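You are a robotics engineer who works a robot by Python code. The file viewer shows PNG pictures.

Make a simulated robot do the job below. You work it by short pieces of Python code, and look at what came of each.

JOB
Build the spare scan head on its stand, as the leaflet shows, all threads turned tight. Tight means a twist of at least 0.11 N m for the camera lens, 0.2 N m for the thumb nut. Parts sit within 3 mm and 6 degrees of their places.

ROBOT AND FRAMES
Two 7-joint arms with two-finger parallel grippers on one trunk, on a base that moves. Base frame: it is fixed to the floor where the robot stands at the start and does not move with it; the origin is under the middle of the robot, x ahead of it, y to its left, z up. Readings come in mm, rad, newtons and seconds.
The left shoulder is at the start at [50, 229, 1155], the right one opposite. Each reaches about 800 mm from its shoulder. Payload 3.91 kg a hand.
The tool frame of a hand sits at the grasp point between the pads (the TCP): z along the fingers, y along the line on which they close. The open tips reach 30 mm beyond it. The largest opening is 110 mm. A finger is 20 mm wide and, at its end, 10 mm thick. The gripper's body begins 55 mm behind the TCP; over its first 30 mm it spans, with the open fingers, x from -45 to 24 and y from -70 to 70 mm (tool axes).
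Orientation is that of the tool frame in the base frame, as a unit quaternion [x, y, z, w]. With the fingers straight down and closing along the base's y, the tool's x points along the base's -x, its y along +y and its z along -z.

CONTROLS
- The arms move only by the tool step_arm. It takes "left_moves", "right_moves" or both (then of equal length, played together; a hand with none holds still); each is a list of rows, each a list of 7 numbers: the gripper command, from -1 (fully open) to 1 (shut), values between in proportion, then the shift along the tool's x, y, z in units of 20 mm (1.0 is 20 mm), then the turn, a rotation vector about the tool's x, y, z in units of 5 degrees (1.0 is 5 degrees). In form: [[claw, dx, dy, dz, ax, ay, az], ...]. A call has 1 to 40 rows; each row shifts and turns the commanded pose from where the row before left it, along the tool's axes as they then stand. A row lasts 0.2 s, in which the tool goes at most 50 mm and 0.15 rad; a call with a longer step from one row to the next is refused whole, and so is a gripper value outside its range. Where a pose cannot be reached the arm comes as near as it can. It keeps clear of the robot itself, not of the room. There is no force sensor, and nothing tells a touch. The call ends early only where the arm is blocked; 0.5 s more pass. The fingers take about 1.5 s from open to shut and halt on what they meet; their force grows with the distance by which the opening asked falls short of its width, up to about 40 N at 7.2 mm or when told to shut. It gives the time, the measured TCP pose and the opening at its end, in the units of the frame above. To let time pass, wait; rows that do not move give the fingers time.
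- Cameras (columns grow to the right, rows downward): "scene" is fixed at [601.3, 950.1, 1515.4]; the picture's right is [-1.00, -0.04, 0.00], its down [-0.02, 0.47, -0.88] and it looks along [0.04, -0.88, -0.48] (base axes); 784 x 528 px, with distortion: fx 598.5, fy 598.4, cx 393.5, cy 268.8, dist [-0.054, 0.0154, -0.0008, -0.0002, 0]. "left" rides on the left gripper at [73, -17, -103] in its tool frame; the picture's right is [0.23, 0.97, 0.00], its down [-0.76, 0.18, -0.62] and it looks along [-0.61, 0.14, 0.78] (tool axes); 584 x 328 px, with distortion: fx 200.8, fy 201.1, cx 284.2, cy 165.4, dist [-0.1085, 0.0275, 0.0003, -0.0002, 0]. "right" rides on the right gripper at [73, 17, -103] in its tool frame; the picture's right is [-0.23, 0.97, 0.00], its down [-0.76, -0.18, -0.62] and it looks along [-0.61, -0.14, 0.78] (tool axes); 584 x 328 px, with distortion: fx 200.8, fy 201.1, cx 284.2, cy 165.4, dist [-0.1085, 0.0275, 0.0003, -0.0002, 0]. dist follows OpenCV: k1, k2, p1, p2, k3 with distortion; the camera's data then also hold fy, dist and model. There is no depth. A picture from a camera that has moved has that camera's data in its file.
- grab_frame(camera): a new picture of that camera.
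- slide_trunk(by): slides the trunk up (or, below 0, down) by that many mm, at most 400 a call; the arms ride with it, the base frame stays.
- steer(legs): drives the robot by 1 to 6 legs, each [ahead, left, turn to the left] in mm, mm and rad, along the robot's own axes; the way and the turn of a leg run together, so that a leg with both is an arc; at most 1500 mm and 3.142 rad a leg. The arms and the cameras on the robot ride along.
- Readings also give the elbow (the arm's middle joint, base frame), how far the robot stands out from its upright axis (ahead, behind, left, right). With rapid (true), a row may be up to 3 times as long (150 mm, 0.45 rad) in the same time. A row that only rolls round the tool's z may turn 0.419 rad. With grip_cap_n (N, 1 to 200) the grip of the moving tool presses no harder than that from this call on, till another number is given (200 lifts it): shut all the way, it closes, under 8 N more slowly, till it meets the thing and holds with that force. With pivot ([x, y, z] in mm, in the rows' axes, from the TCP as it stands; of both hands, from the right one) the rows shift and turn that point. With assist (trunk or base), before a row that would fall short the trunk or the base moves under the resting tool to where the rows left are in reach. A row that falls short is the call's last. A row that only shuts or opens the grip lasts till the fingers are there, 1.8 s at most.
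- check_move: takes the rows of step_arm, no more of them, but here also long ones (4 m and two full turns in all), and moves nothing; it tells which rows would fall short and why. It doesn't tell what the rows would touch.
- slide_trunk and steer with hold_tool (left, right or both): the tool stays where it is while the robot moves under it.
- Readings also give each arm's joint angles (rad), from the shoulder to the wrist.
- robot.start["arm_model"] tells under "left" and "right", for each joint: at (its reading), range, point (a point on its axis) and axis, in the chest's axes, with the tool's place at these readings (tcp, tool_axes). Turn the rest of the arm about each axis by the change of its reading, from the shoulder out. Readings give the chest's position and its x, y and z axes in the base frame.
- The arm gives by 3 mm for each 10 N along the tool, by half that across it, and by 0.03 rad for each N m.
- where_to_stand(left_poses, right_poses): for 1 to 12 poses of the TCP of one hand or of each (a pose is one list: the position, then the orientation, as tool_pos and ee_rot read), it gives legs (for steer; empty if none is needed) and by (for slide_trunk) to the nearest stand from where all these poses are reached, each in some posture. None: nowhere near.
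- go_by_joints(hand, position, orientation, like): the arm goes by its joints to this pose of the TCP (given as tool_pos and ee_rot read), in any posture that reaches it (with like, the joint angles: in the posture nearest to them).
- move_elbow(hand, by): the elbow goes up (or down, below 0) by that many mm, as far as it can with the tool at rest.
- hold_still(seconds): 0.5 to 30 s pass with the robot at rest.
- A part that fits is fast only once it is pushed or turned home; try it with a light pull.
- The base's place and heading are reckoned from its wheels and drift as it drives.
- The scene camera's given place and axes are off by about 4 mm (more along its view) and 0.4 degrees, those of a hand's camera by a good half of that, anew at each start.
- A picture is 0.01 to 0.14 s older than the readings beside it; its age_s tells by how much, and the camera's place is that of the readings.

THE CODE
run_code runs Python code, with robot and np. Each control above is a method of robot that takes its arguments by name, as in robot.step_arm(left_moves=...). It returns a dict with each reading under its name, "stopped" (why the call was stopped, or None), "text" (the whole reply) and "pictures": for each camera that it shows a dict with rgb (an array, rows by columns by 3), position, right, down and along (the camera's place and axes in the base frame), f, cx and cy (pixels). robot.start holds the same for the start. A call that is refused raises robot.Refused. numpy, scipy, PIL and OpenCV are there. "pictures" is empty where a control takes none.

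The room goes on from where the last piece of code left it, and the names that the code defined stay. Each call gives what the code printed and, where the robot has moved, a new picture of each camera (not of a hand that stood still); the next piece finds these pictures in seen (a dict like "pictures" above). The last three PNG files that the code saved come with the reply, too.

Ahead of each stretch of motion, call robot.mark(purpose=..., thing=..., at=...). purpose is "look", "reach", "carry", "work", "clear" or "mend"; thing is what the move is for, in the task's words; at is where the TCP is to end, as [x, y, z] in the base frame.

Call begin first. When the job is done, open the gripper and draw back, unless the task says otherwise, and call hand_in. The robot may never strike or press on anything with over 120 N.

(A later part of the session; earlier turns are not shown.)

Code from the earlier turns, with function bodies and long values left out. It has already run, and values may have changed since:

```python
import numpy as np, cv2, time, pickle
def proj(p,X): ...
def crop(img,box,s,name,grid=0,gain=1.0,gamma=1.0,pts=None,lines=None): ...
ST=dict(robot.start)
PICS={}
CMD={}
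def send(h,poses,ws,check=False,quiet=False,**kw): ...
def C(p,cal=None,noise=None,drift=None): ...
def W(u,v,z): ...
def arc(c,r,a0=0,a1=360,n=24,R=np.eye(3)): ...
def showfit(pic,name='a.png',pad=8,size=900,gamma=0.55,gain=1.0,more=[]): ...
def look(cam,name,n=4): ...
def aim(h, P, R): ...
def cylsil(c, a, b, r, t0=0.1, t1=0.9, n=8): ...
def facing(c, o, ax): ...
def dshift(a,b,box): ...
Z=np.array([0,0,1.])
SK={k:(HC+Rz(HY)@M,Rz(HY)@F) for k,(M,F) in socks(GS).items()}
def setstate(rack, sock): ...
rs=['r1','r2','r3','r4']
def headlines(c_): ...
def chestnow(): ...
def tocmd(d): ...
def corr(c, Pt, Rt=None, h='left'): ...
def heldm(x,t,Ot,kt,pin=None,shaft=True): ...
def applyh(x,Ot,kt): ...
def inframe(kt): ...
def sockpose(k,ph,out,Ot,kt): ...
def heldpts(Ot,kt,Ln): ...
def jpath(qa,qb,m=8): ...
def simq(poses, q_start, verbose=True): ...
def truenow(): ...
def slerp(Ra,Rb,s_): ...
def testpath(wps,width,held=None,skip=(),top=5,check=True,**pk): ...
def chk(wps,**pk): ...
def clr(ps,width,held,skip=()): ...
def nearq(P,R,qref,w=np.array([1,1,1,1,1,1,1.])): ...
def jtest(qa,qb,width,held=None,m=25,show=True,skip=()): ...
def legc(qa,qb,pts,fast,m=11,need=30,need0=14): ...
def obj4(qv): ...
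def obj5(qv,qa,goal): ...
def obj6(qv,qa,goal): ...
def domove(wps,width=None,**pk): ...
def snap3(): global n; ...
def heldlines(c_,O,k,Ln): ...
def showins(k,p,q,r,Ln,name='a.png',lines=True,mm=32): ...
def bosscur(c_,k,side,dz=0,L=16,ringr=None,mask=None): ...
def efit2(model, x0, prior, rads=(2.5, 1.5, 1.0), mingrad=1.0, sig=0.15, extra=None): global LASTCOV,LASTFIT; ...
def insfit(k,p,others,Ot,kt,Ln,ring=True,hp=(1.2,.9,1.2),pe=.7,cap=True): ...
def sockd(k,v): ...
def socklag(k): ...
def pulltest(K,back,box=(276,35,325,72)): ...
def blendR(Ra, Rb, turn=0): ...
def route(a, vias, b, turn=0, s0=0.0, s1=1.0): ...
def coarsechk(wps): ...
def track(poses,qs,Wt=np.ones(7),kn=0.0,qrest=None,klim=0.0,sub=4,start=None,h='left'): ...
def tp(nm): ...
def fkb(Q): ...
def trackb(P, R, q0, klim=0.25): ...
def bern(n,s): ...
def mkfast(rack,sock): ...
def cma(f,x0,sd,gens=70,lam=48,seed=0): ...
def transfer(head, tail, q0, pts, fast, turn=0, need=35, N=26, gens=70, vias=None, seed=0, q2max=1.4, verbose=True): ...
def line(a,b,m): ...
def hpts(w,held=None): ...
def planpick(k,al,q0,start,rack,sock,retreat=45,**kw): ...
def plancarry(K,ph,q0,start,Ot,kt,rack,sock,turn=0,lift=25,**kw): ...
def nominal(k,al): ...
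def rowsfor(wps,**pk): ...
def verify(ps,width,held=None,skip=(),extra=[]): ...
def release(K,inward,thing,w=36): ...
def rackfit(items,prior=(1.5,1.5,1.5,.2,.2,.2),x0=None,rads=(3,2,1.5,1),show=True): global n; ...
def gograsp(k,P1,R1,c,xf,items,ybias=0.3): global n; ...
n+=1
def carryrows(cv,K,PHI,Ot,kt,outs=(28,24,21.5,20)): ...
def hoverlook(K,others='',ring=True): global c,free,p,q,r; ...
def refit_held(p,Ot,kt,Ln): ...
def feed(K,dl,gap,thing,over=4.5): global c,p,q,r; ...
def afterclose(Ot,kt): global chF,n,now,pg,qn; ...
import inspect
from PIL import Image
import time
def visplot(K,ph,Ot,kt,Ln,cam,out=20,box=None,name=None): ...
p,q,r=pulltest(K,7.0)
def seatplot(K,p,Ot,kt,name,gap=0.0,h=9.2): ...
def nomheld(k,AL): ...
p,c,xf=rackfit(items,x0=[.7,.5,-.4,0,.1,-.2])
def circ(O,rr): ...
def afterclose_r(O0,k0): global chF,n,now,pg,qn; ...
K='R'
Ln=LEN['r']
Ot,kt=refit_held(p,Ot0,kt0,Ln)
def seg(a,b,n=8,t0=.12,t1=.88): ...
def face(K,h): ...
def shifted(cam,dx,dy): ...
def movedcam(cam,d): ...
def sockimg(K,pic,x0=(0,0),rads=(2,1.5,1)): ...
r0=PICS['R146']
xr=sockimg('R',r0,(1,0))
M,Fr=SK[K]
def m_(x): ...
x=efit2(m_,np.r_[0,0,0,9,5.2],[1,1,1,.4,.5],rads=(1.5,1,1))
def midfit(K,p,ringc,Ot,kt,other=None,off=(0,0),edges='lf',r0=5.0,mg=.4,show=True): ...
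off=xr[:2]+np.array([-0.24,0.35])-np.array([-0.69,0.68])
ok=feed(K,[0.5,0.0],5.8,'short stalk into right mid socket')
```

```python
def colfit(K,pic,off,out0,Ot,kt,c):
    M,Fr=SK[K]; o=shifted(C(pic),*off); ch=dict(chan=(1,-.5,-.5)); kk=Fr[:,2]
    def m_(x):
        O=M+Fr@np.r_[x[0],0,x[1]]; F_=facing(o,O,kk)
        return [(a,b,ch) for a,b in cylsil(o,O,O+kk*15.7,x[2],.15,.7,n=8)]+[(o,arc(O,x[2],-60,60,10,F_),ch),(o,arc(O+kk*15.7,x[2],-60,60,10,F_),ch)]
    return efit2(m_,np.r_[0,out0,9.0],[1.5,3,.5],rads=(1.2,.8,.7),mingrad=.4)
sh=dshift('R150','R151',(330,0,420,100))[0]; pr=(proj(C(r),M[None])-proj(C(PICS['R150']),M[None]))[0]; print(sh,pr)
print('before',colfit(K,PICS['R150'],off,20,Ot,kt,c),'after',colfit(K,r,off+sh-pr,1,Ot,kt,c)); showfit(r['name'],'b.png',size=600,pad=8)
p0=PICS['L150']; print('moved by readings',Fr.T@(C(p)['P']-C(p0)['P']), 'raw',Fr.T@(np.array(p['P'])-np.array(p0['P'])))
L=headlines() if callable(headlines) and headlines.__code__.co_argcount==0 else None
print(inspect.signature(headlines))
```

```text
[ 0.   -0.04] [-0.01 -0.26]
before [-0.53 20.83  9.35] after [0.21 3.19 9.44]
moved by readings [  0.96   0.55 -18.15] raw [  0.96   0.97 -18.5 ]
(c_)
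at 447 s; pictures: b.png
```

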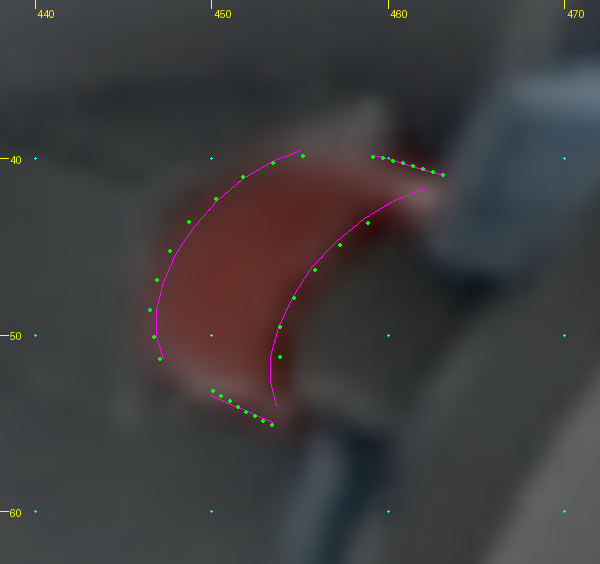

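```python
p,q,r=pulltest(K,8.9,box=(300,70,375,120))
print('collar in hand',dshift('L151',f'L{n}',(272,104,304,122)),'right cam',dshift('R151',f'R{n}',(440,34,466,58)))
```

```text
152 lag [-0.15  0.67 -2.58] shoulder [0.16 0.11 2.15] boss moved px (array([ 0.05, -0.19], dtype=float32), 0.9969)
collar in hand (array([0., 0.], dtype=float32), 0.9998) right cam (array([-0.06,  0.18], dtype=float32), 0.9648)
at 448 s; pictures: scene
```

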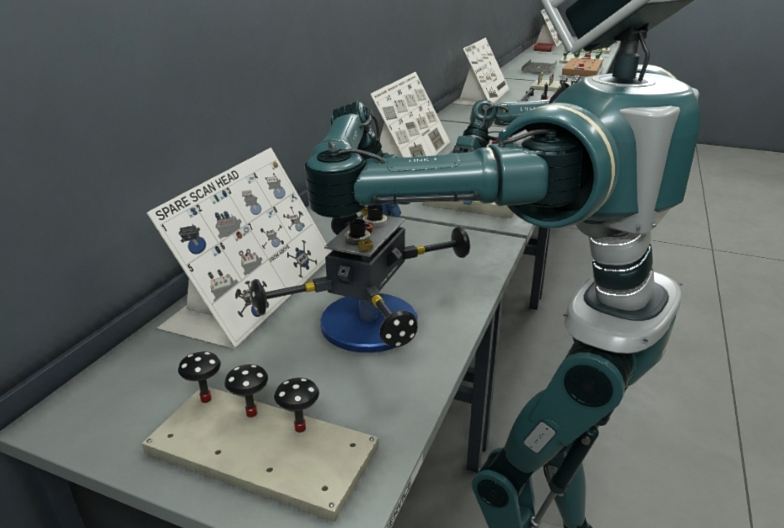

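```python
qn=np.array(ST['left_joint angles']); chF=chestnow(); now=truenow()
sock=['NR','FR','FL','NL','R']; rack=rs[1:]; k='r2'; PK=[]
for AL_ in(120,145):
    t0=time.time(); F,cvv,Q=planpick(k,AL_,qn,now,rack,sock,retreat=55,gens=80,vias=[W(660,90,1200),W(610,300,1160),W(585,500,1040)]); PK.append((F,AL_,cvv,Q)); print(AL_,round(F),round(time.time()-t0))
F,AL,cv,Q=min(PK,key=lambda a:a[0]); P1,R1,On,kn=nomheld(k,AL)
for ph,tn in((0,0),(20,0)):
    t0=time.time(); F2,cvv,Q2=plancarry('F',ph,Q[-1],(P1,R1),On,kn,rs[2:],sock,gens=60,lift=70,turn=tn,vias=[W(680,440,1060),W(750,320,1130),W(790,210,1140)]); print(ph,tn,round(F2),round(time.time()-t0))
```

```text
cost 1132 L 651.0 rot 76.0 twist -29 joint path 3.7 least margins [1.36 0.79 0.3  0.7  1.61 0.36 0.39] q2 max 1.77 arm cl 90.0 {'cl': 1}
   end q [ 1.19  1.67 -2.27  1.16  0.27  1.22  0.69] elbow [ 401.  536. 1229.] path [[702, 52, 1110], [716, 166, 1149], [715, 290, 1130], [685, 424, 1088], [638, 538, 1033], [605, 573, 954]]
120 1132 21
cost 1181 L 630.0 rot 126.0 twist -54 joint path 4.0 least margins [1.37 0.52 0.28 0.84 1.61 0.4  0.39] q2 max 2.05 arm cl 89.0 {'cl': 1}
   end q [ 1.25  1.89 -2.29  1.53  0.52  0.79  0.64] elbow [ 338.  540. 1250.] path [[702, 52, 1110], [709, 168, 1144], [694, 294, 1120], [651, 420, 1078], [598, 520, 1029], [577, 550, 955]]
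145 1181 18
cost 1191 L 426.0 rot 107.0 twist -53 joint path 4.7 least margins [1.29 0.56 0.31 0.36 1.45 0.5  1.78] q2 max 2.01 arm cl 88.0 {'err': 278}
   end q [ 1.63  1.03 -1.62  1.99  1.35 -1.47  1.23] elbow [ 580.  435. 1244.] path [[631, 519, 973], [670, 448, 1009], [721, 370, 1053], [763, 298, 1088], [785, 234, 1103], [787, 175, 1092]]
0 0 1191 19
cost 1171 L 419.0 rot 100.0 twist -47 joint path 4.7 least margins [1.4  0.46 0.31 0.32 1.3  0.71 2.  ] q2 max 2.1 arm cl 90.0 {'err': 278}
   end q [ 1.46  1.2  -1.44  1.98  1.5  -1.23  0.83] elbow [ 542.  472. 1222.] path [[631, 519, 973], [667, 449, 1013], [705, 395, 1053], [742, 335, 1084], [771, 264, 1098], [786, 185, 1090]]
20 0 1171 19
at 448 s; pictures: none, as the robot has not moved
```

```python
setstate(rack,sock); ps=rowsfor(cv+[(P1-R1[:,2]*50,R1)]); ok,cl=verify(ps,36,extra=[(P1,R1),(P1+Z*40,R1),(P1+Z*70,R1)],skip=(k,'s_R')); print(ok,cl,len(ps))
print([(i,clr([ps[i-1],ps[i]],36,None,())[0]) for i in (1,)])
import itertools
def rowclear(ps,w,i0,i1,skip=()):
    sv=CMD['left']; out=[]
    for i in range(i0,i1):
        CMD['left']=ps[i]; out.append((i,clr([ps[i]],w,None,skip)[0]))
    CMD['left']=sv; return out
print(rowclear(ps,36,0,8))
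```

```text
clear [('rack', (13.6, 19, 'camera')), ('mod1', (24.2, 1, 'tip')), ('lensR', (26.3, 3, 'tip')), ('r3', (26.5, 20, 'tip'))]
arm (84, 'rack', 18) largest joint step 0.22 q at end [ 1.17  1.72 -2.25  1.07  0.23  1.35  0.72]
18 rows: every row is in reach
True 13.6 18
[(1, ('s_R', (3.7, 1, 'finger')))]
[(0, ('s_R', (3.9, 1, 'tip'))), (1, ('s_R', (15.5, 1, 'tip'))), (2, ('lensR', (28.1, 1, 'tip'))), (3, ('lensR', (39.1, 1, 'tip'))), (4, ('lens1', (42.5, 1, 'tip'))), (5, ('lens1', (37.6, 1, 'tip'))), (6, ('lens1', (49.8, 1, 'tip'))), (7, ('mod1', (63.9, 1, 'tip')))]
at 448 s; pictures: scene
```

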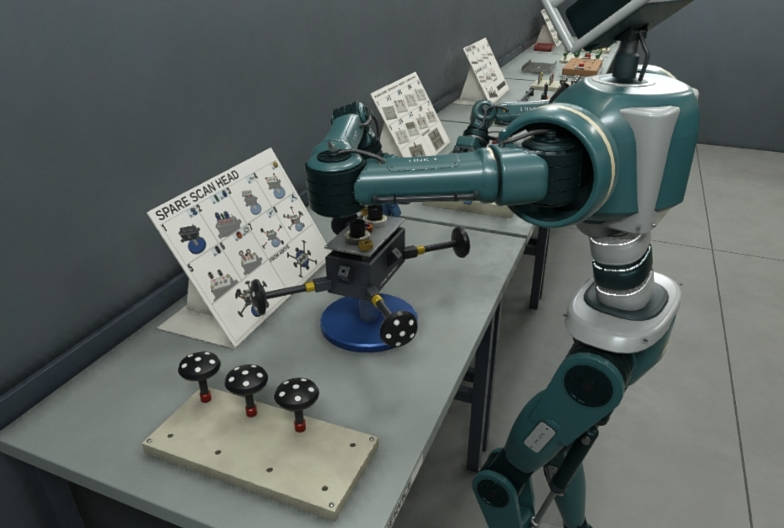

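```python
release(K,2.4,'short stalk in right mid socket')
robot.mark(purpose='reach',thing='second short stalk',at=[float(x) for x in aim('left',P1,R1)[0]])
send('left',ps,[36]*len(ps))
items=[('r2',52),('r3',40),('r4',40)]
p,c,xf=rackfit(items,x0=[1.8,1.2,-.8,0.07,.14,-.2])
rr=look('right',f'R{n}',3); crop(rr['rgb'],(425,20,505,90),10,'b.png',gamma=.6)
```

```text
left t=452.9 P=[769.7 310.  926.1] err=[-0.27  0.88 -1.5 ] rot_err(deg,tool)=[ 0.11 -0.08  0.08] fk-cmd=[-0.3  -0.08 -1.32] w=35.7 q=[ 0.98  1.67 -2.16  1.03  0.34  1.38  0.66] elbow=[572.5, 361.7, 1239.2] chest=[234.8, -61.9, 1241.6] stopped=None
153 pose fix [ 1.64  1.61 -0.2  -0.02  0.12 -0.19]
at 453 s; pictures: scene, left, a.png, b.png
```

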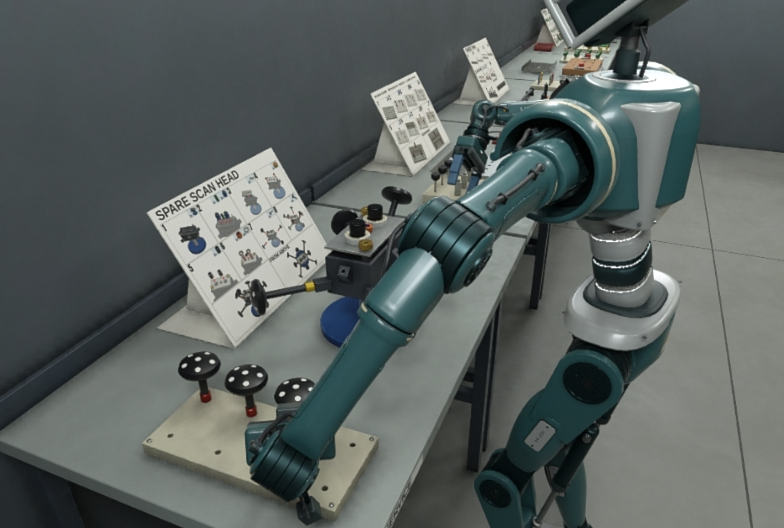

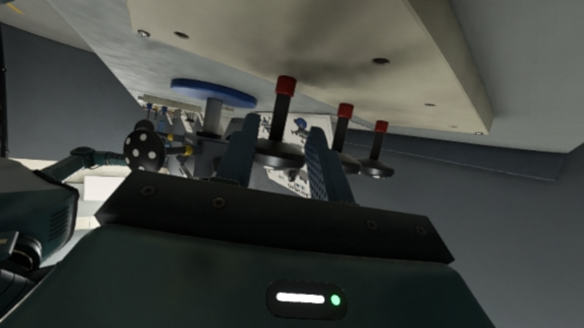

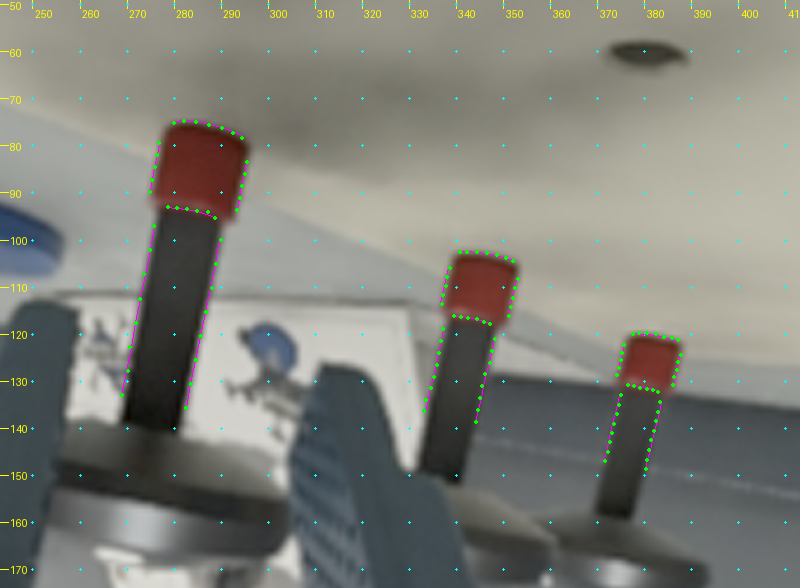

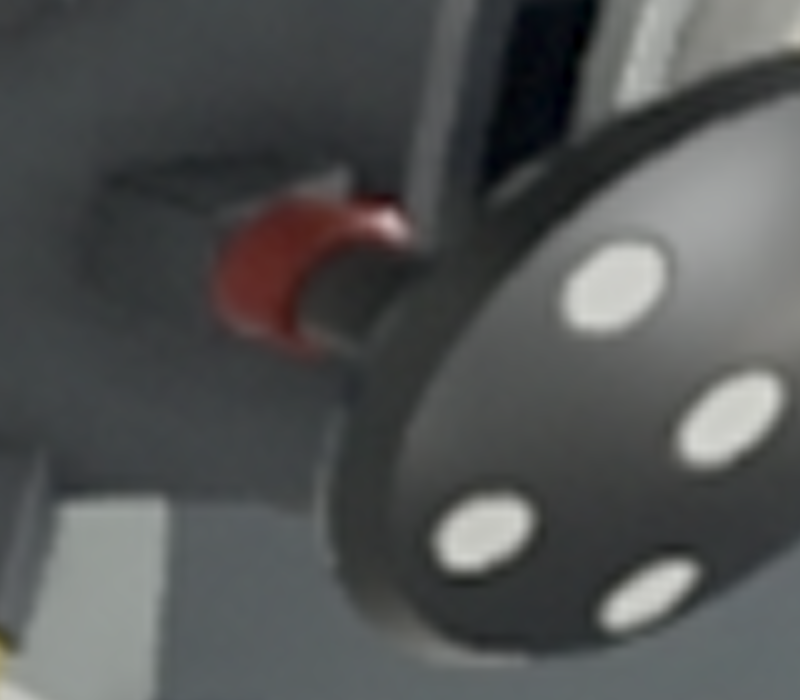

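```python
items=[('r2',24),('r3',45),('r4',45)]
res=gograsp(k,P1,R1,c,xf,items); print(res)
if res is not None:
    O_,k_=afterclose_r(*res); kt=res[1]; Ot=np.array([res[0][0]-.1,O_[1],res[0][2]]); K='F'; CAND=[]
    for ph in(0,20,-15):
        F2,cvv,Q2=plancarry(K,ph,qn,now,Ot,kt,rs[2:],sock,gens=60,lift=70,vias=[W(670,448,1009),W(740,335,1070),W(785,234,1103)]); CAND.append((F2,ph,cvv))
    cs=C(look('scene','S_tmp',1)); Image.fromarray(np.hstack([visplot('F',ph,Ot,kt,Ln,cs) for ph in(0,20,-15)])).save('b.png')
```

```text
154 pose fix [ 1.72  0.71 -1.37  0.02  0.08 -0.08]
grip point in tool [ 2.41  0.52 20.6 ]
left t=454.9 P=[775.2 264.6 906.1] err=[0.18 0.18 0.9 ] rot_err(deg,tool)=[ 0.18 -0.    0.04] fk-cmd=[-0.09 -1.82  1.35] w=12.6 q=[ 0.98  1.65 -2.12  1.16  0.33  1.23  0.66] elbow=[575.2, 359.0, 1236.9] chest=[234.8, -62.0, 1241.6] stopped=None
(array([29.25,  0.56, 36.11]), array([-0.87, -0.  , -0.5 ]))
in hand [ 0.39 -0.32  0.2   0.    8.2 ] [29.64  0.24 36.31] [-86.58  -0.18 -50.03]
cost 1002 L 426.0 rot 100.0 twist -53 joint path 4.5 least margins [1.38 0.53 0.44 0.33 1.5  0.47 1.79] q2 max 2.04 arm cl 92.0 {'err': 116}
   end q [ 1.53  1.03 -1.53  1.98  1.31 -1.49  1.21] elbow [ 580.  434. 1236.] path [[630, 517, 975], [668, 454, 1014], [708, 394, 1048], [748, 327, 1080], [781, 253, 1101], [791, 177, 1093]]
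cost 964 L 414.0 rot 95.0 twist -47 joint path 4.3 least margins [1.29 0.57 0.44 0.35 1.25 0.77 2.08] q2 max 2.0 arm cl 92.0 {'err': 116}
   end q [ 1.64  1.2  -1.68  1.97  1.53 -1.14  0.82] elbow [ 543.  469. 1248.] path [[630, 517, 975], [672, 439, 1014], [713, 372, 1055], [750, 308, 1085], [778, 246, 1097], [790, 182, 1089]]
cost 1029 L 427.0 rot 108.0 twist -59 joint path 4.8 least margins [1.24 0.5  0.44 0.31 1.5  0.35 1.55] q2 max 2.07 arm cl 92.0 {'err': 116, 'cl': 2}
   end q [ 1.69  0.87 -1.75  1.92  1.32 -1.62  1.45] elbow [ 608.  395. 1265.] path [[630, 517, 975], [671, 451, 1020], [718, 374, 1061], [760, 300, 1088], [787, 236, 1096], [791, 172, 1088]]
at 455 s; pictures: scene, left, a.png, b.png
```

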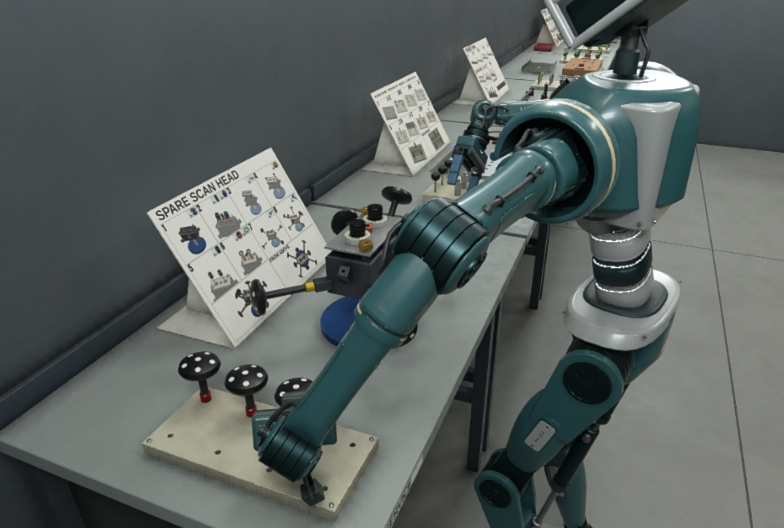

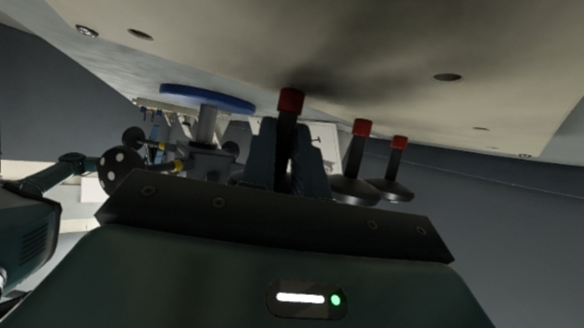

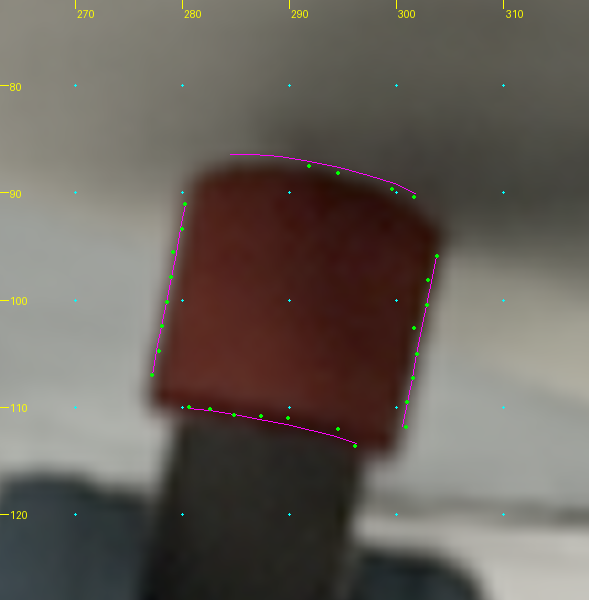

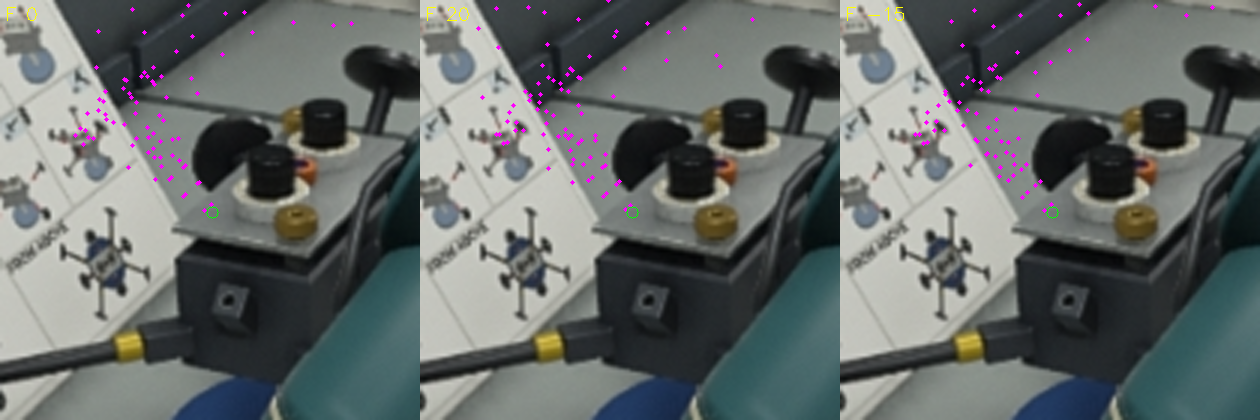

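```python
PHI=CAND[1][1]; cv=CAND[1][2]; setstate(rs[2:],sock); held=heldpts(Ot,kt,Ln); ps=carryrows(cv,K,PHI,Ot,kt); ok,cl=verify(ps,13,held,skip=('boss','rack','table'))
print(ok,cl,len(ps)); print(rowclear([aim('left',*sockpose(K,PHI,o,Ot,kt)) for o in(5,0)],36,0,2,('boss',)))
if ok and cl>14:
    robot.mark(purpose='carry',thing='short stalk to far mid socket',at=[float(x) for x in ps[-1][0]])
    send('left',ps,[0]*len(ps)); hoverlook(K)
```

```text
clear [('head', (17.6, 23, 'held')), ('mod1', (19.7, 23, 'held')), ('r3', (25.6, 2, 'held')), ('studs', (35.5, 13, 'camera'))]
arm (90, 'rack', 0) largest joint step 0.32 q at end [ 1.68  1.17 -1.69  1.92  1.58 -1.16  0.79]
23 rows: every row is in reach
True 17.6 23
[(0, ('mod1', (26.5, 1, 'finger'))), (1, ('mod1', (21.8, 1, 'finger')))]
left t=459.9 P=[ 783.5 -112.5 1069.7] err=[-0.08 -0.48  0.25] rot_err(deg,tool)=[ 0.04  0.02 -0.04] fk-cmd=[ 1.02 -1.46  0.35] w=12.6 q=[ 1.76  1.16 -1.77  1.91  1.6  -1.14  0.79] elbow=[680.6, 243.3, 1261.3] chest=[235.8, -61.7, 1239.5] stopped=None
156 by the readings [-0.73 -0.34  5.22] err [-0.76 -0.33  0.75]
at 460 s; pictures: scene, left, a.png
```

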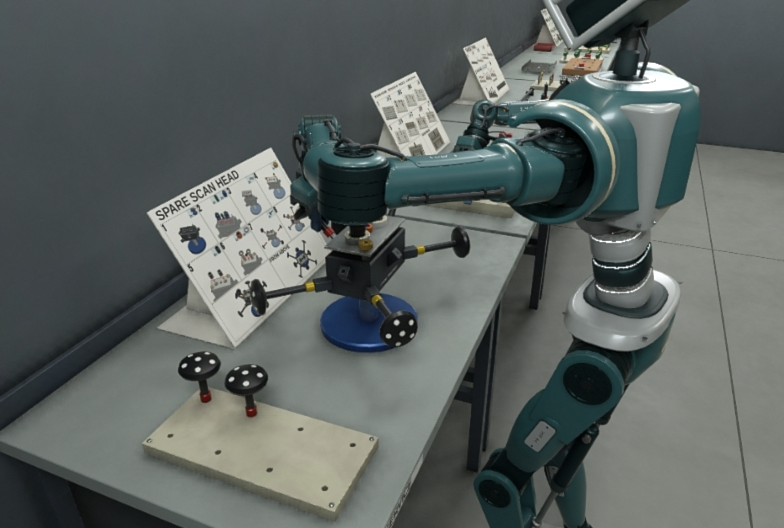

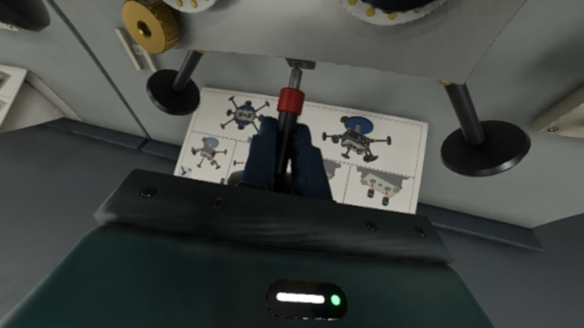

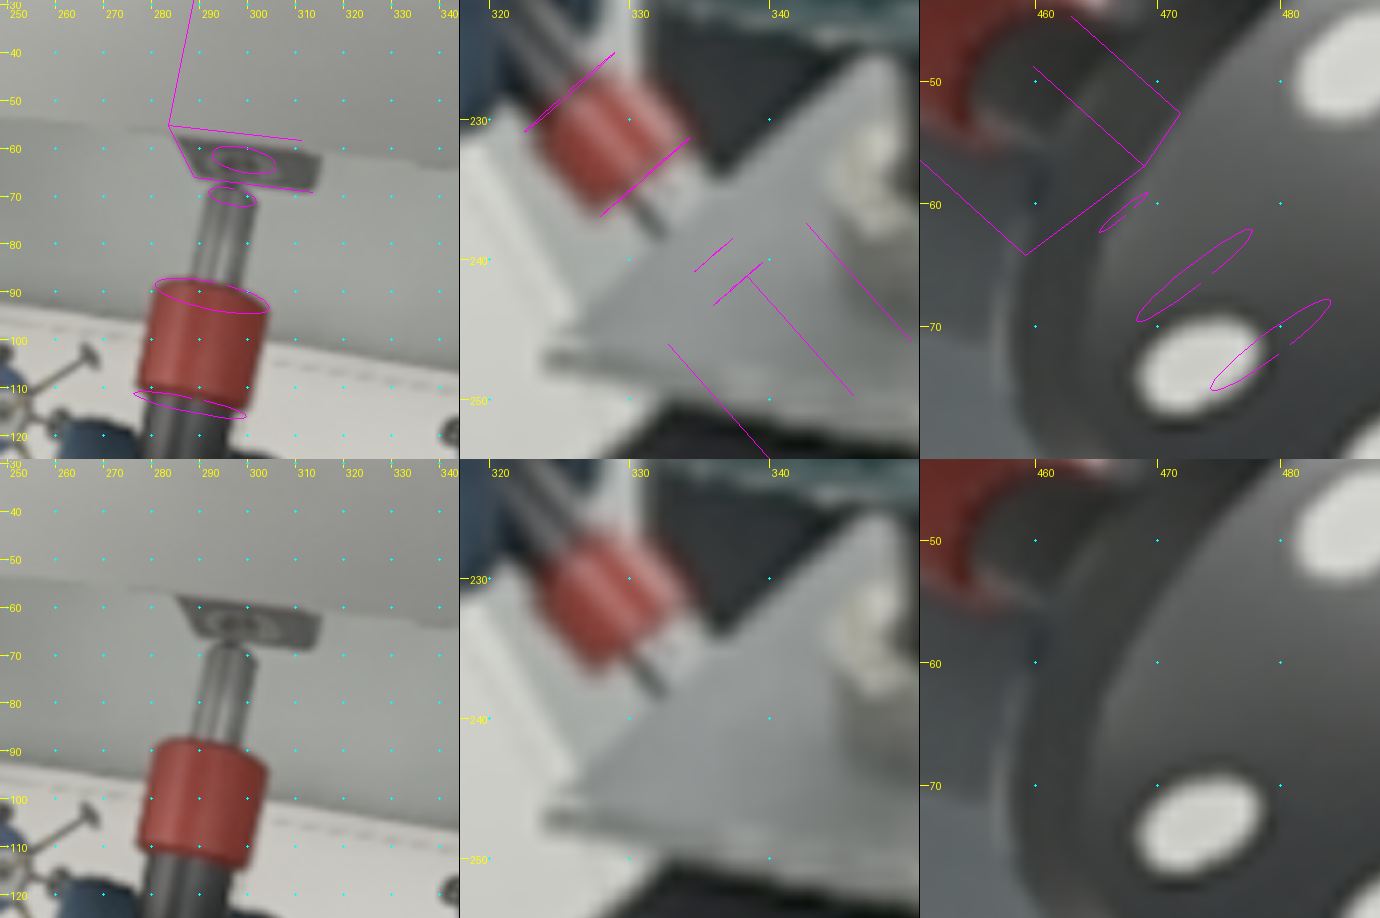

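```python
Ot0,kt0=Ot.copy(),kt.copy()
Ot,kt=refit_held(p,Ot0,kt0,Ln); print(Ot,kt*100)
M,Fr=SK[K]
crop(p['rgb'],(280,52,320,76),22,'c.png',gamma=.6,grid=2)
tip=midfit(K,p,np.array([298.3,63.0]),Ot,kt,q,(0,-.4),edges='rf')
print('scene only',colfit(K,q,(0,-.4),20,Ot,kt,c))
```

```text
in hand [-0.25 -0.03 -0.02 -0.    8.19  3.81]
[28.9   0.21 36.09] [-86.58  -0.24 -50.03]
start [ 0.58 -0.   -0.36] fit [-0.25 -1.35 -0.81  8.64  4.79  0.11  0.12  8.35] tip [-1.03 -1.79  4.64] axis deg [-0.02 -0.01]
scene only [ 1.24 18.44  8.45]
at 460 s; pictures: c.png, a.png, b.png
```

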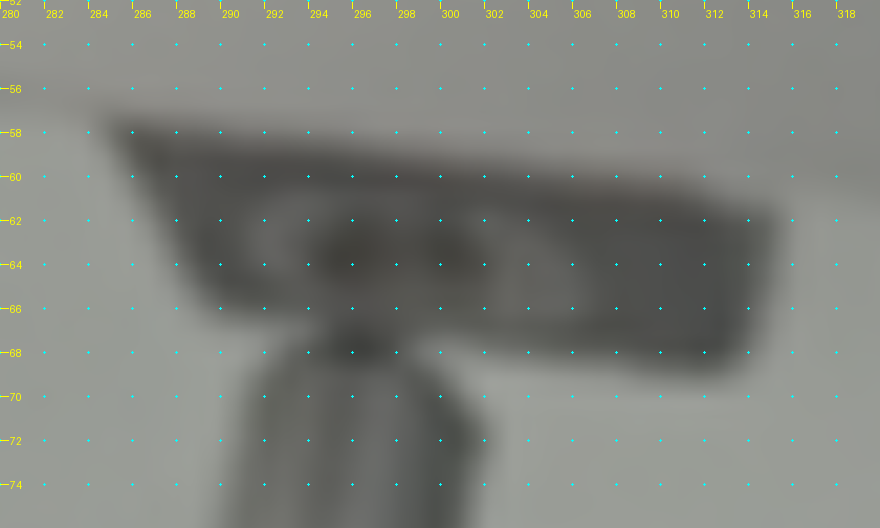

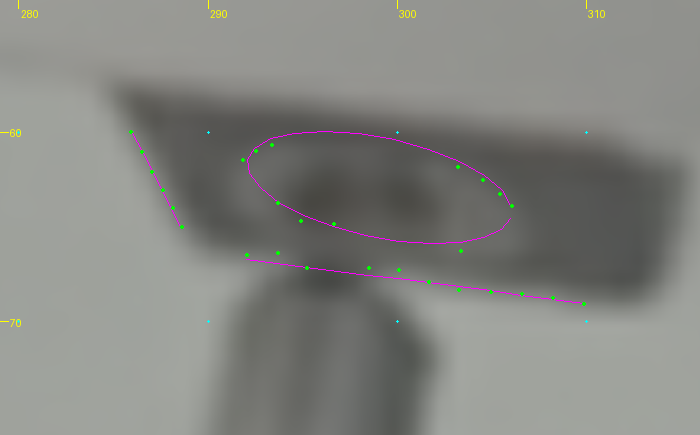

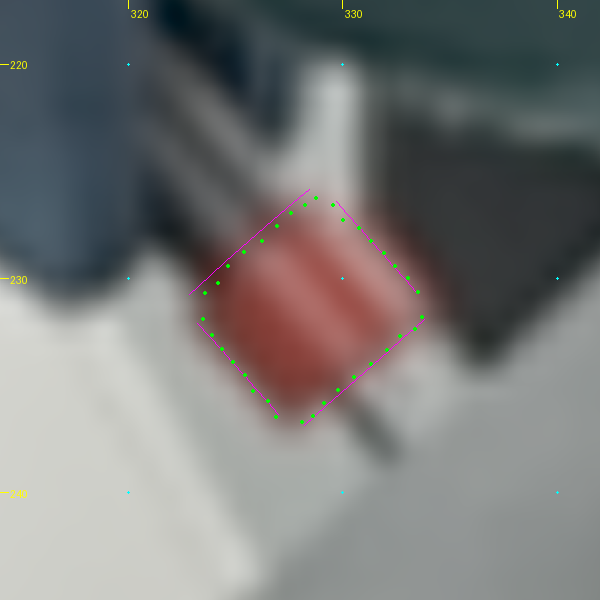

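```python
xs=sockimg('L',q,(0,-.4),rads=(1.2,1,.8)); print('L socket offset in scene',xs); showfit(q['name'],'c.png',size=500,pad=6)
for of in((0,0),tuple(xs[:2])):
    tip=midfit(K,p,np.array([298.9,63.5]),Ot,kt,q,of,edges='r',r0=5.3,show=False)
L=headlines(C(q)); crop(q['rgb'],(315,195,415,300),10,'a.png',gamma=.7,lines=L)
```

```text
L socket offset in scene [ 0.17 -0.03  9.15  3.13]
start [ 0.15  0.18 -0.57] fit [-0.46 -0.63 -0.91  8.77  5.19 -0.09  0.03  8.31] tip [-1.24 -1.07  4.54] axis deg [-0.02 -0.01]
start [ 0.15  0.18 -0.57] fit [-0.49 -0.83 -0.91  8.81  5.22 -0.17  0.01  8.33] tip [-1.27 -1.27  4.54] axis deg [-0.02 -0.01]
at 460 s; pictures: c.png, a.png
```

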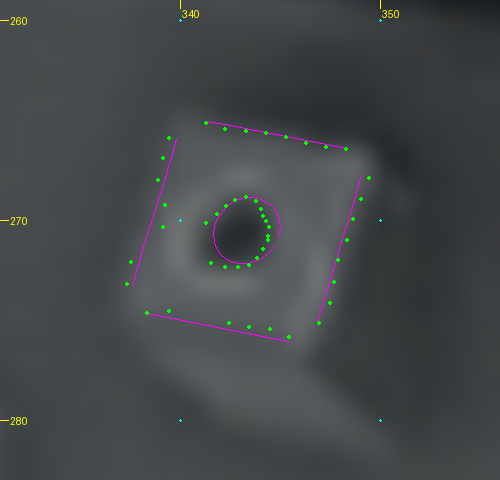

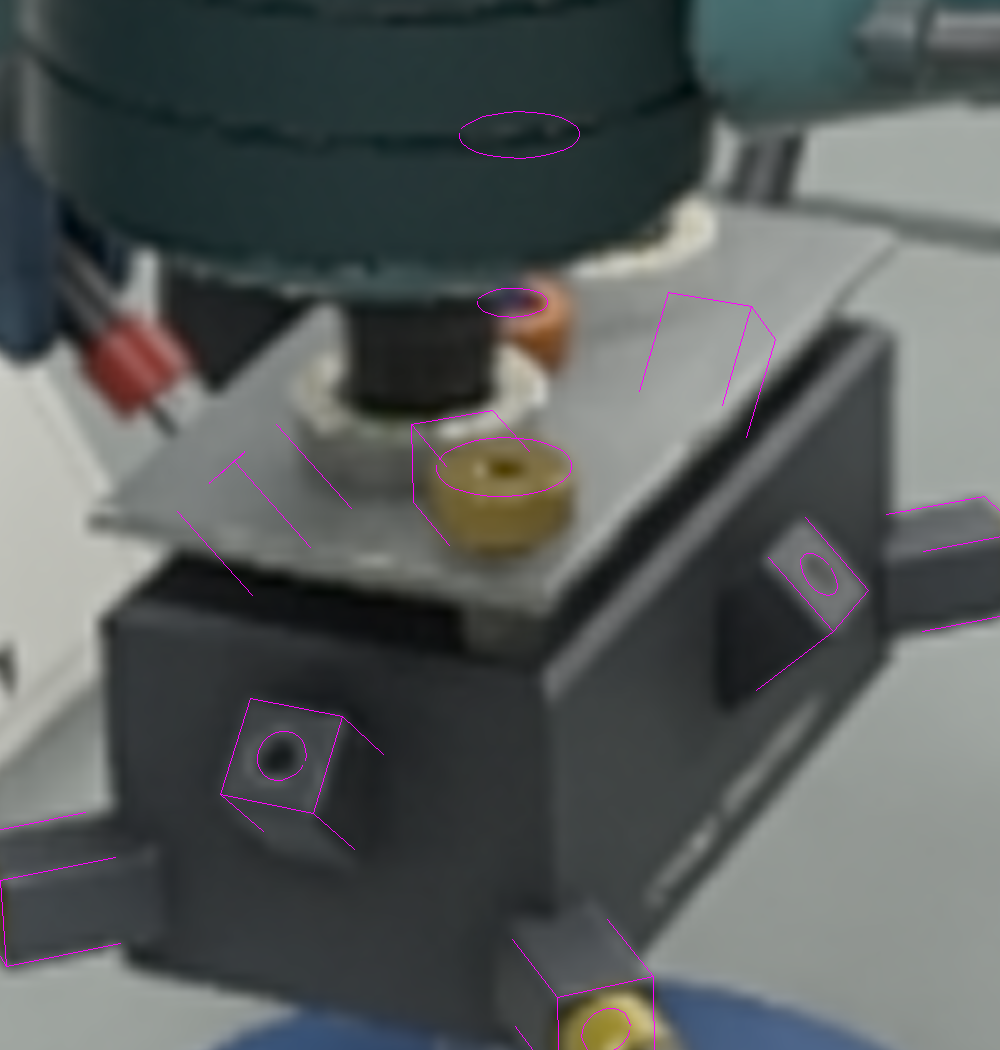

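```python
ok=feed(K,[0.95,0.95],4.8,'short stalk into far mid socket'); print(ok)
```

```text
lag at 3 mm [ 0.03  0.12 -0.75]
lag [0.06 0.04 5.88]
157 shoulder [0.17 0.39 2.19]
True
at 463 s; pictures: scene, left, a.png
```

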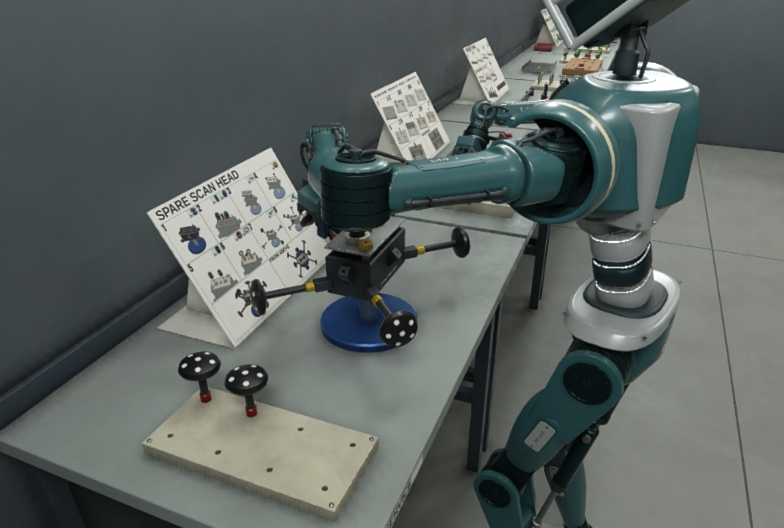

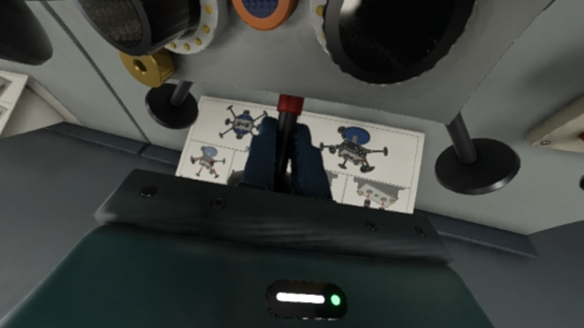

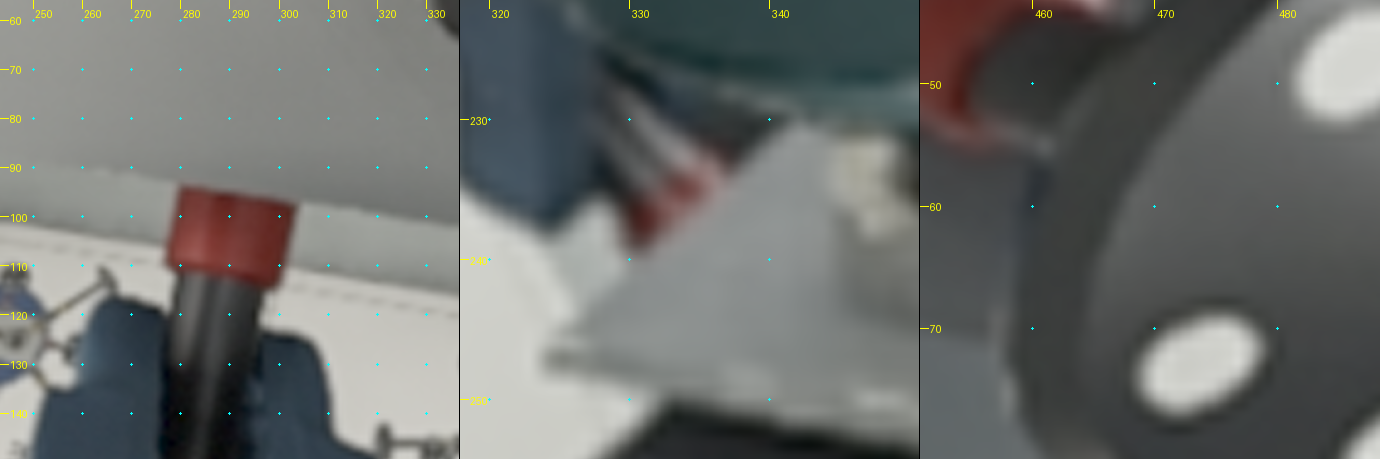

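```python
p,q,r=pulltest(K,8.1,box=(225,0,345,60))
qn=np.array(ST['left_joint angles']); chF=chestnow(); now=truenow()
sock=['NR','FR','FL','NL','R','F']; rack=rs[2:]; k='r3'; PK=[]
for AL_ in(108,125,150):
    t0=time.time(); F,cvv,Q=planpick(k,AL_,qn,now,rack,sock,retreat=55,gens=60,vias=[W(780,270,1160),W(730,430,1110),W(690,540,1020)]); PK.append((F,AL_,cvv,Q)); print(AL_,round(F),round(time.time()-t0))
```

```text
158 lag [ 0.3   0.15 -2.33] shoulder [0.25 0.52 2.31] boss moved px (array([ 0.29, -0.62], dtype=float32), 0.9955)
cost 2870 L 641.0 rot 96.0 twist 56 joint path 5.9 least margins [ 1.1   1.09  0.79 -0.01  0.    0.23  0.8 ] q2 max 1.48 arm cl 97.0 {'mg': 846, 'err': 291, 'cl': 195}
   end q [ 0.46  1.2  -0.92  0.44  2.75 -1.64 -2.17] elbow [ 472.  496. 1141.] path [[750, 186, 1110], [839, 215, 1182], [881, 250, 1164], [899, 304, 1136], [877, 391, 1098], [753, 534, 978]]
108 2870 11
cost 1333 L 517.0 rot 110.0 twist 43 joint path 4.9 least margins [1.08 0.42 0.32 0.21 1.2  0.67 1.98] q2 max 2.15 arm cl 88.0 {'mg': 139, 'err': 27, 'cl': 77}
   end q [ 1.14  1.47 -2.21  0.94  0.41  1.2   0.81] elbow [ 458.  517. 1209.] path [[750, 186, 1110], [747, 213, 1147], [745, 307, 1132], [727, 413, 1107], [696, 498, 1068], [685, 553, 967]]
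125 1333 11
cost 1137 L 465.0 rot 59.0 twist 23 joint path 3.5 least margins [0.59 0.29 0.01 0.59 0.54 0.75 1.51] q2 max 2.27 arm cl 87.0 {'mg': 265, 'cl': 1, 'q2': 51}
   end q [ 2.38  2.2  -2.56  1.4   2.31 -0.74 -1.49] elbow [ 304.  505. 1104.] path [[750, 186, 1110], [742, 269, 1118], [727, 359, 1091], [698, 452, 1053], [668, 526, 1011], [663, 545, 950]]
150 1137 11
at 463 s; pictures: scene
```

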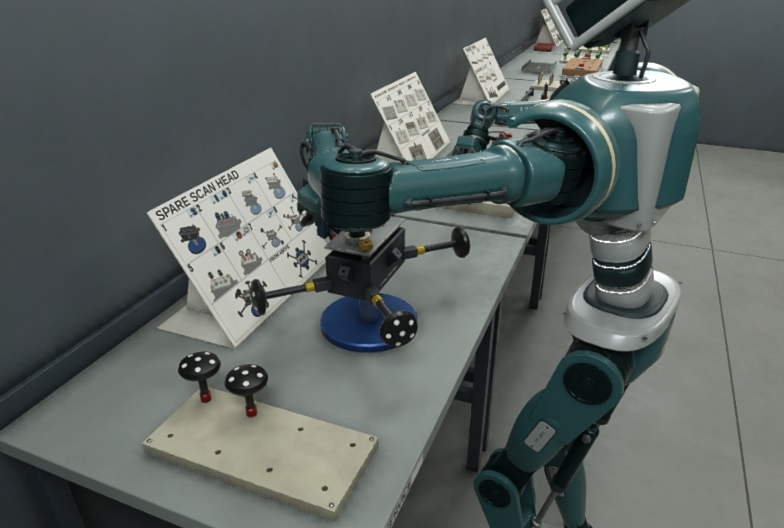

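```python
for AL_,vi,sd in((125,[W(750,260,1150),W(730,410,1110),W(690,520,1040)],1),(135,[W(770,260,1170),W(750,410,1130),W(690,520,1050)],2),(118,[W(760,260,1170),W(740,410,1130),W(700,530,1050)],3)):
    t0=time.time(); F,cvv,Q=planpick(k,AL_,qn,now,rack,sock,retreat=55,gens=130,vias=vi,seed=sd); PK.append((F,AL_,cvv,Q)); print(AL_,round(F),round(time.time()-t0))
```

```text
cost 1944 L 536.0 rot 163.0 twist 43 joint path 4.7 least margins [0.03 0.33 0.   0.5  0.78 0.27 1.27] q2 max 2.23 arm cl 92.0 {'mg': 776, 'err': 1, 'q2': 14}
   end q [ 2.94  2.23 -2.57  0.94  1.93 -1.47 -1.7 ] elbow [ 388.  477. 1058.] path [[750, 186, 1110], [718, 286, 1138], [687, 403, 1132], [659, 498, 1099], [648, 550, 1042], [676, 562, 955]]
125 1944 24
cost 1192 L 481.0 rot 55.0 twist 35 joint path 3.8 least margins [0.29 0.35 0.   0.55 0.68 0.61 1.38] q2 max 2.21 arm cl 89.0 {'mg': 334, 'q2': 7}
   end q [ 2.68  2.21 -2.57  1.14  2.14 -1.17 -1.6 ] elbow [ 346.  491. 1074.] path [[750, 186, 1110], [721, 290, 1124], [693, 383, 1102], [667, 466, 1064], [654, 529, 1016], [671, 555, 950]]
135 1192 24
cost 1548 L 711.0 rot 165.0 twist 48 joint path 5.3 least margins [1.12 0.57 0.37 0.37 1.2  0.47 1.76] q2 max 1.99 arm cl 92.0 {'err': 18, 'cl': 15}
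   end q [ 1.02  1.38 -2.11  0.77  0.35  1.36  0.82] elbow [ 476.  507. 1193.] path [[750, 186, 1110], [802, 325, 1164], [805, 486, 1139], [754, 607, 1066], [687, 648, 984], [681, 589, 934]]
118 1548 31
at 463 s; pictures: none, as the robot has not moved
```

```python
F,AL,cv,Q=PK[1]; P1,R1,On,kn=nomheld(k,AL)
setstate(rack,sock); ps=rowsfor(cv+[(P1-R1[:,2]*50,R1)]); ok,cl=verify(ps,36,extra=[(P1,R1),(P1+Z*40,R1),(P1+Z*70,R1)],skip=(k,'s_F')); print(ok,cl,len(ps))
print(rowclear(ps,36,0,len(ps)))
print(np.round(np.array(Q)[::2],2))
for ph in(20,-20):
    t0=time.time(); F2,cvv,Q2=plancarry('N',ph,Q[-1],(P1,R1),On,kn,rs[3:],sock,gens=60,lift=70,vias=[W(660,440,1060),W(590,320,1130),W(560,220,1130)]); print(ph,round(F2),round(time.time()-t0))
```

```text
clear [('rack', (12.7, 19, 'camera')), ('mod1', (25.9, 1, 'tip')), ('r4', (27.2, 20, 'tip')), ('boss', (28.5, 1, 'tip'))]
arm (82, 'rack', 18) largest joint step 0.29 q at end [ 1.09  1.54 -2.14  0.89  0.35  1.31  0.85]
18 rows: every row is in reach
True 12.7 18
[(0, ('s_F', (2.2, 1, 'tip'))), (1, ('s_F', (10.0, 1, 'tip'))), (2, ('s_F', (25.7, 1, 'tip'))), (3, ('s_F', (34.3, 1, 'tip'))), (4, ('s_F', (38.7, 1, 'tip'))), (5, ('s_F', (45.6, 1, 'tip'))), (6, ('s_F', (61.2, 1, 'tip'))), (7, ('studs', (68.1, 1, 'camera'))), (8, ('s_NL', (77.1, 1, 'camera'))), (9, ('s_NL', (68.1, 1, 'camera'))), (10, ('s_NL', (80.8, 1, 'camera'))), (11, ('r3', (116.7, 1, 'camera'))), (12, ('r3', (99.3, 1, 'tip'))), (13, ('r3', (71.9, 1, 'tip'))), (14, ('r3', (43.6, 1, 'tip'))), (15, ('r3', (17.6, 1, 'tip'))), (16, ('r3', (8.2, 1, 'tip'))), (17, ('r3', (7.2, 1, 'tip')))]
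[[ 1.73  1.19 -1.78  1.97  1.57 -1.12  0.82]
 [ 1.83  1.25 -1.72  2.    1.66 -1.25  0.79]
 [ 1.88  1.3  -1.7   2.13  1.5  -1.23  0.92]
 [ 1.89  1.41 -1.7   2.25  1.32 -1.15  0.99]
 [ 1.86  1.57 -1.72  2.34  1.11 -1.01  1.01]
 [ 1.81  1.75 -1.78  2.38  0.9  -0.8   1.02]
 [ 1.79  1.92 -1.87  2.36  0.71 -0.54  1.02]
 [ 1.79  2.06 -1.96  2.29  0.6  -0.28  0.97]
 [ 1.71  2.13 -1.98  2.18  0.59 -0.01  0.9 ]
 [ 1.58  2.15 -1.95  2.05  0.57  0.25  0.9 ]
 [ 1.45  2.13 -1.93  1.9   0.5   0.49  0.95]
 [ 1.35  2.09 -1.92  1.73  0.41  0.7   0.99]
 [ 1.28  2.   -1.94  1.53  0.32  0.89  1.02]
 [ 1.25  1.85 -2.01  1.28  0.24  1.08  0.99]
 [ 1.19  1.55 -2.25  0.87  0.35  1.33  0.85]
 [ 1.14  1.47 -2.21  0.94  0.41  1.2   0.81]]
cost 1020 L 431.0 rot 172.0 twist 136 joint path 3.3 least margins [1.11 0.84 0.37 0.33 1.57 0.26 1.6 ] q2 max 1.73 arm cl 88.0 {'mg': 6, 'err': 98}
   end q [ 1.81  0.86 -1.87  2.17 -1.29  1.71  1.31] elbow [ 607.  394. 1285.] path [[719, 519, 973], [665, 432, 1022], [623, 356, 1071], [595, 282, 1100], [580, 211, 1103], [571, 160, 1089]]
20 1020 19
cost 937 L 412.0 rot 123.0 twist 101 joint path 2.9 least margins [1.39 0.72 0.37 0.21 1.6  0.48 1.55] q2 max 1.85 arm cl 88.0 {'mg': 36, 'err': 98}
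   end q [ 1.51  1.34 -1.53  2.27 -1.27  1.37  1.37] elbow [ 507.  495. 1235.] path [[719, 519, 973], [680, 453, 1004], [636, 389, 1041], [598, 321, 1071], [574, 251, 1086], [568, 181, 1087]]
-20 937 20
at 463 s; pictures: scene
```

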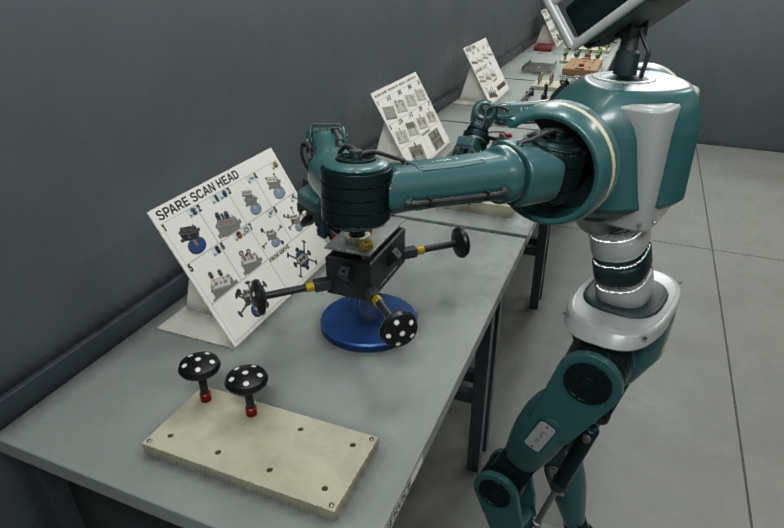

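```python
for i in(0,1): ps[i]=(ps[i][0]+sockd(K,[0,0,-2.5]),ps[i][1])
release(K,2.2,'short stalk in far mid socket')
robot.mark(purpose='reach',thing='third short stalk',at=[float(x) for x in aim('left',P1,R1)[0]])
send('left',ps,[36]*len(ps))
items=[('r3',52),('r4',40)]
p,c,xf=rackfit(items,x0=[1.5,.8,-.8,0.03,.12,-.15])
```

```text
left t=468.3 P=[848.4 276.1 926.1] err=[-0.27  0.04 -1.5 ] rot_err(deg,tool)=[ 0.08  0.02 -0.07] fk-cmd=[-1.95 -2.07 -1.63] w=35.4 q=[ 1.12  1.52 -2.21  0.89  0.38  1.31  0.83] elbow=[605.3, 337.4, 1217.6] chest=[234.2, -61.4, 1243.1] stopped=None
159 pose fix [ 0.76  1.29 -0.52 -0.1   0.22 -0.16]
at 468 s; pictures: scene, left, a.png
```

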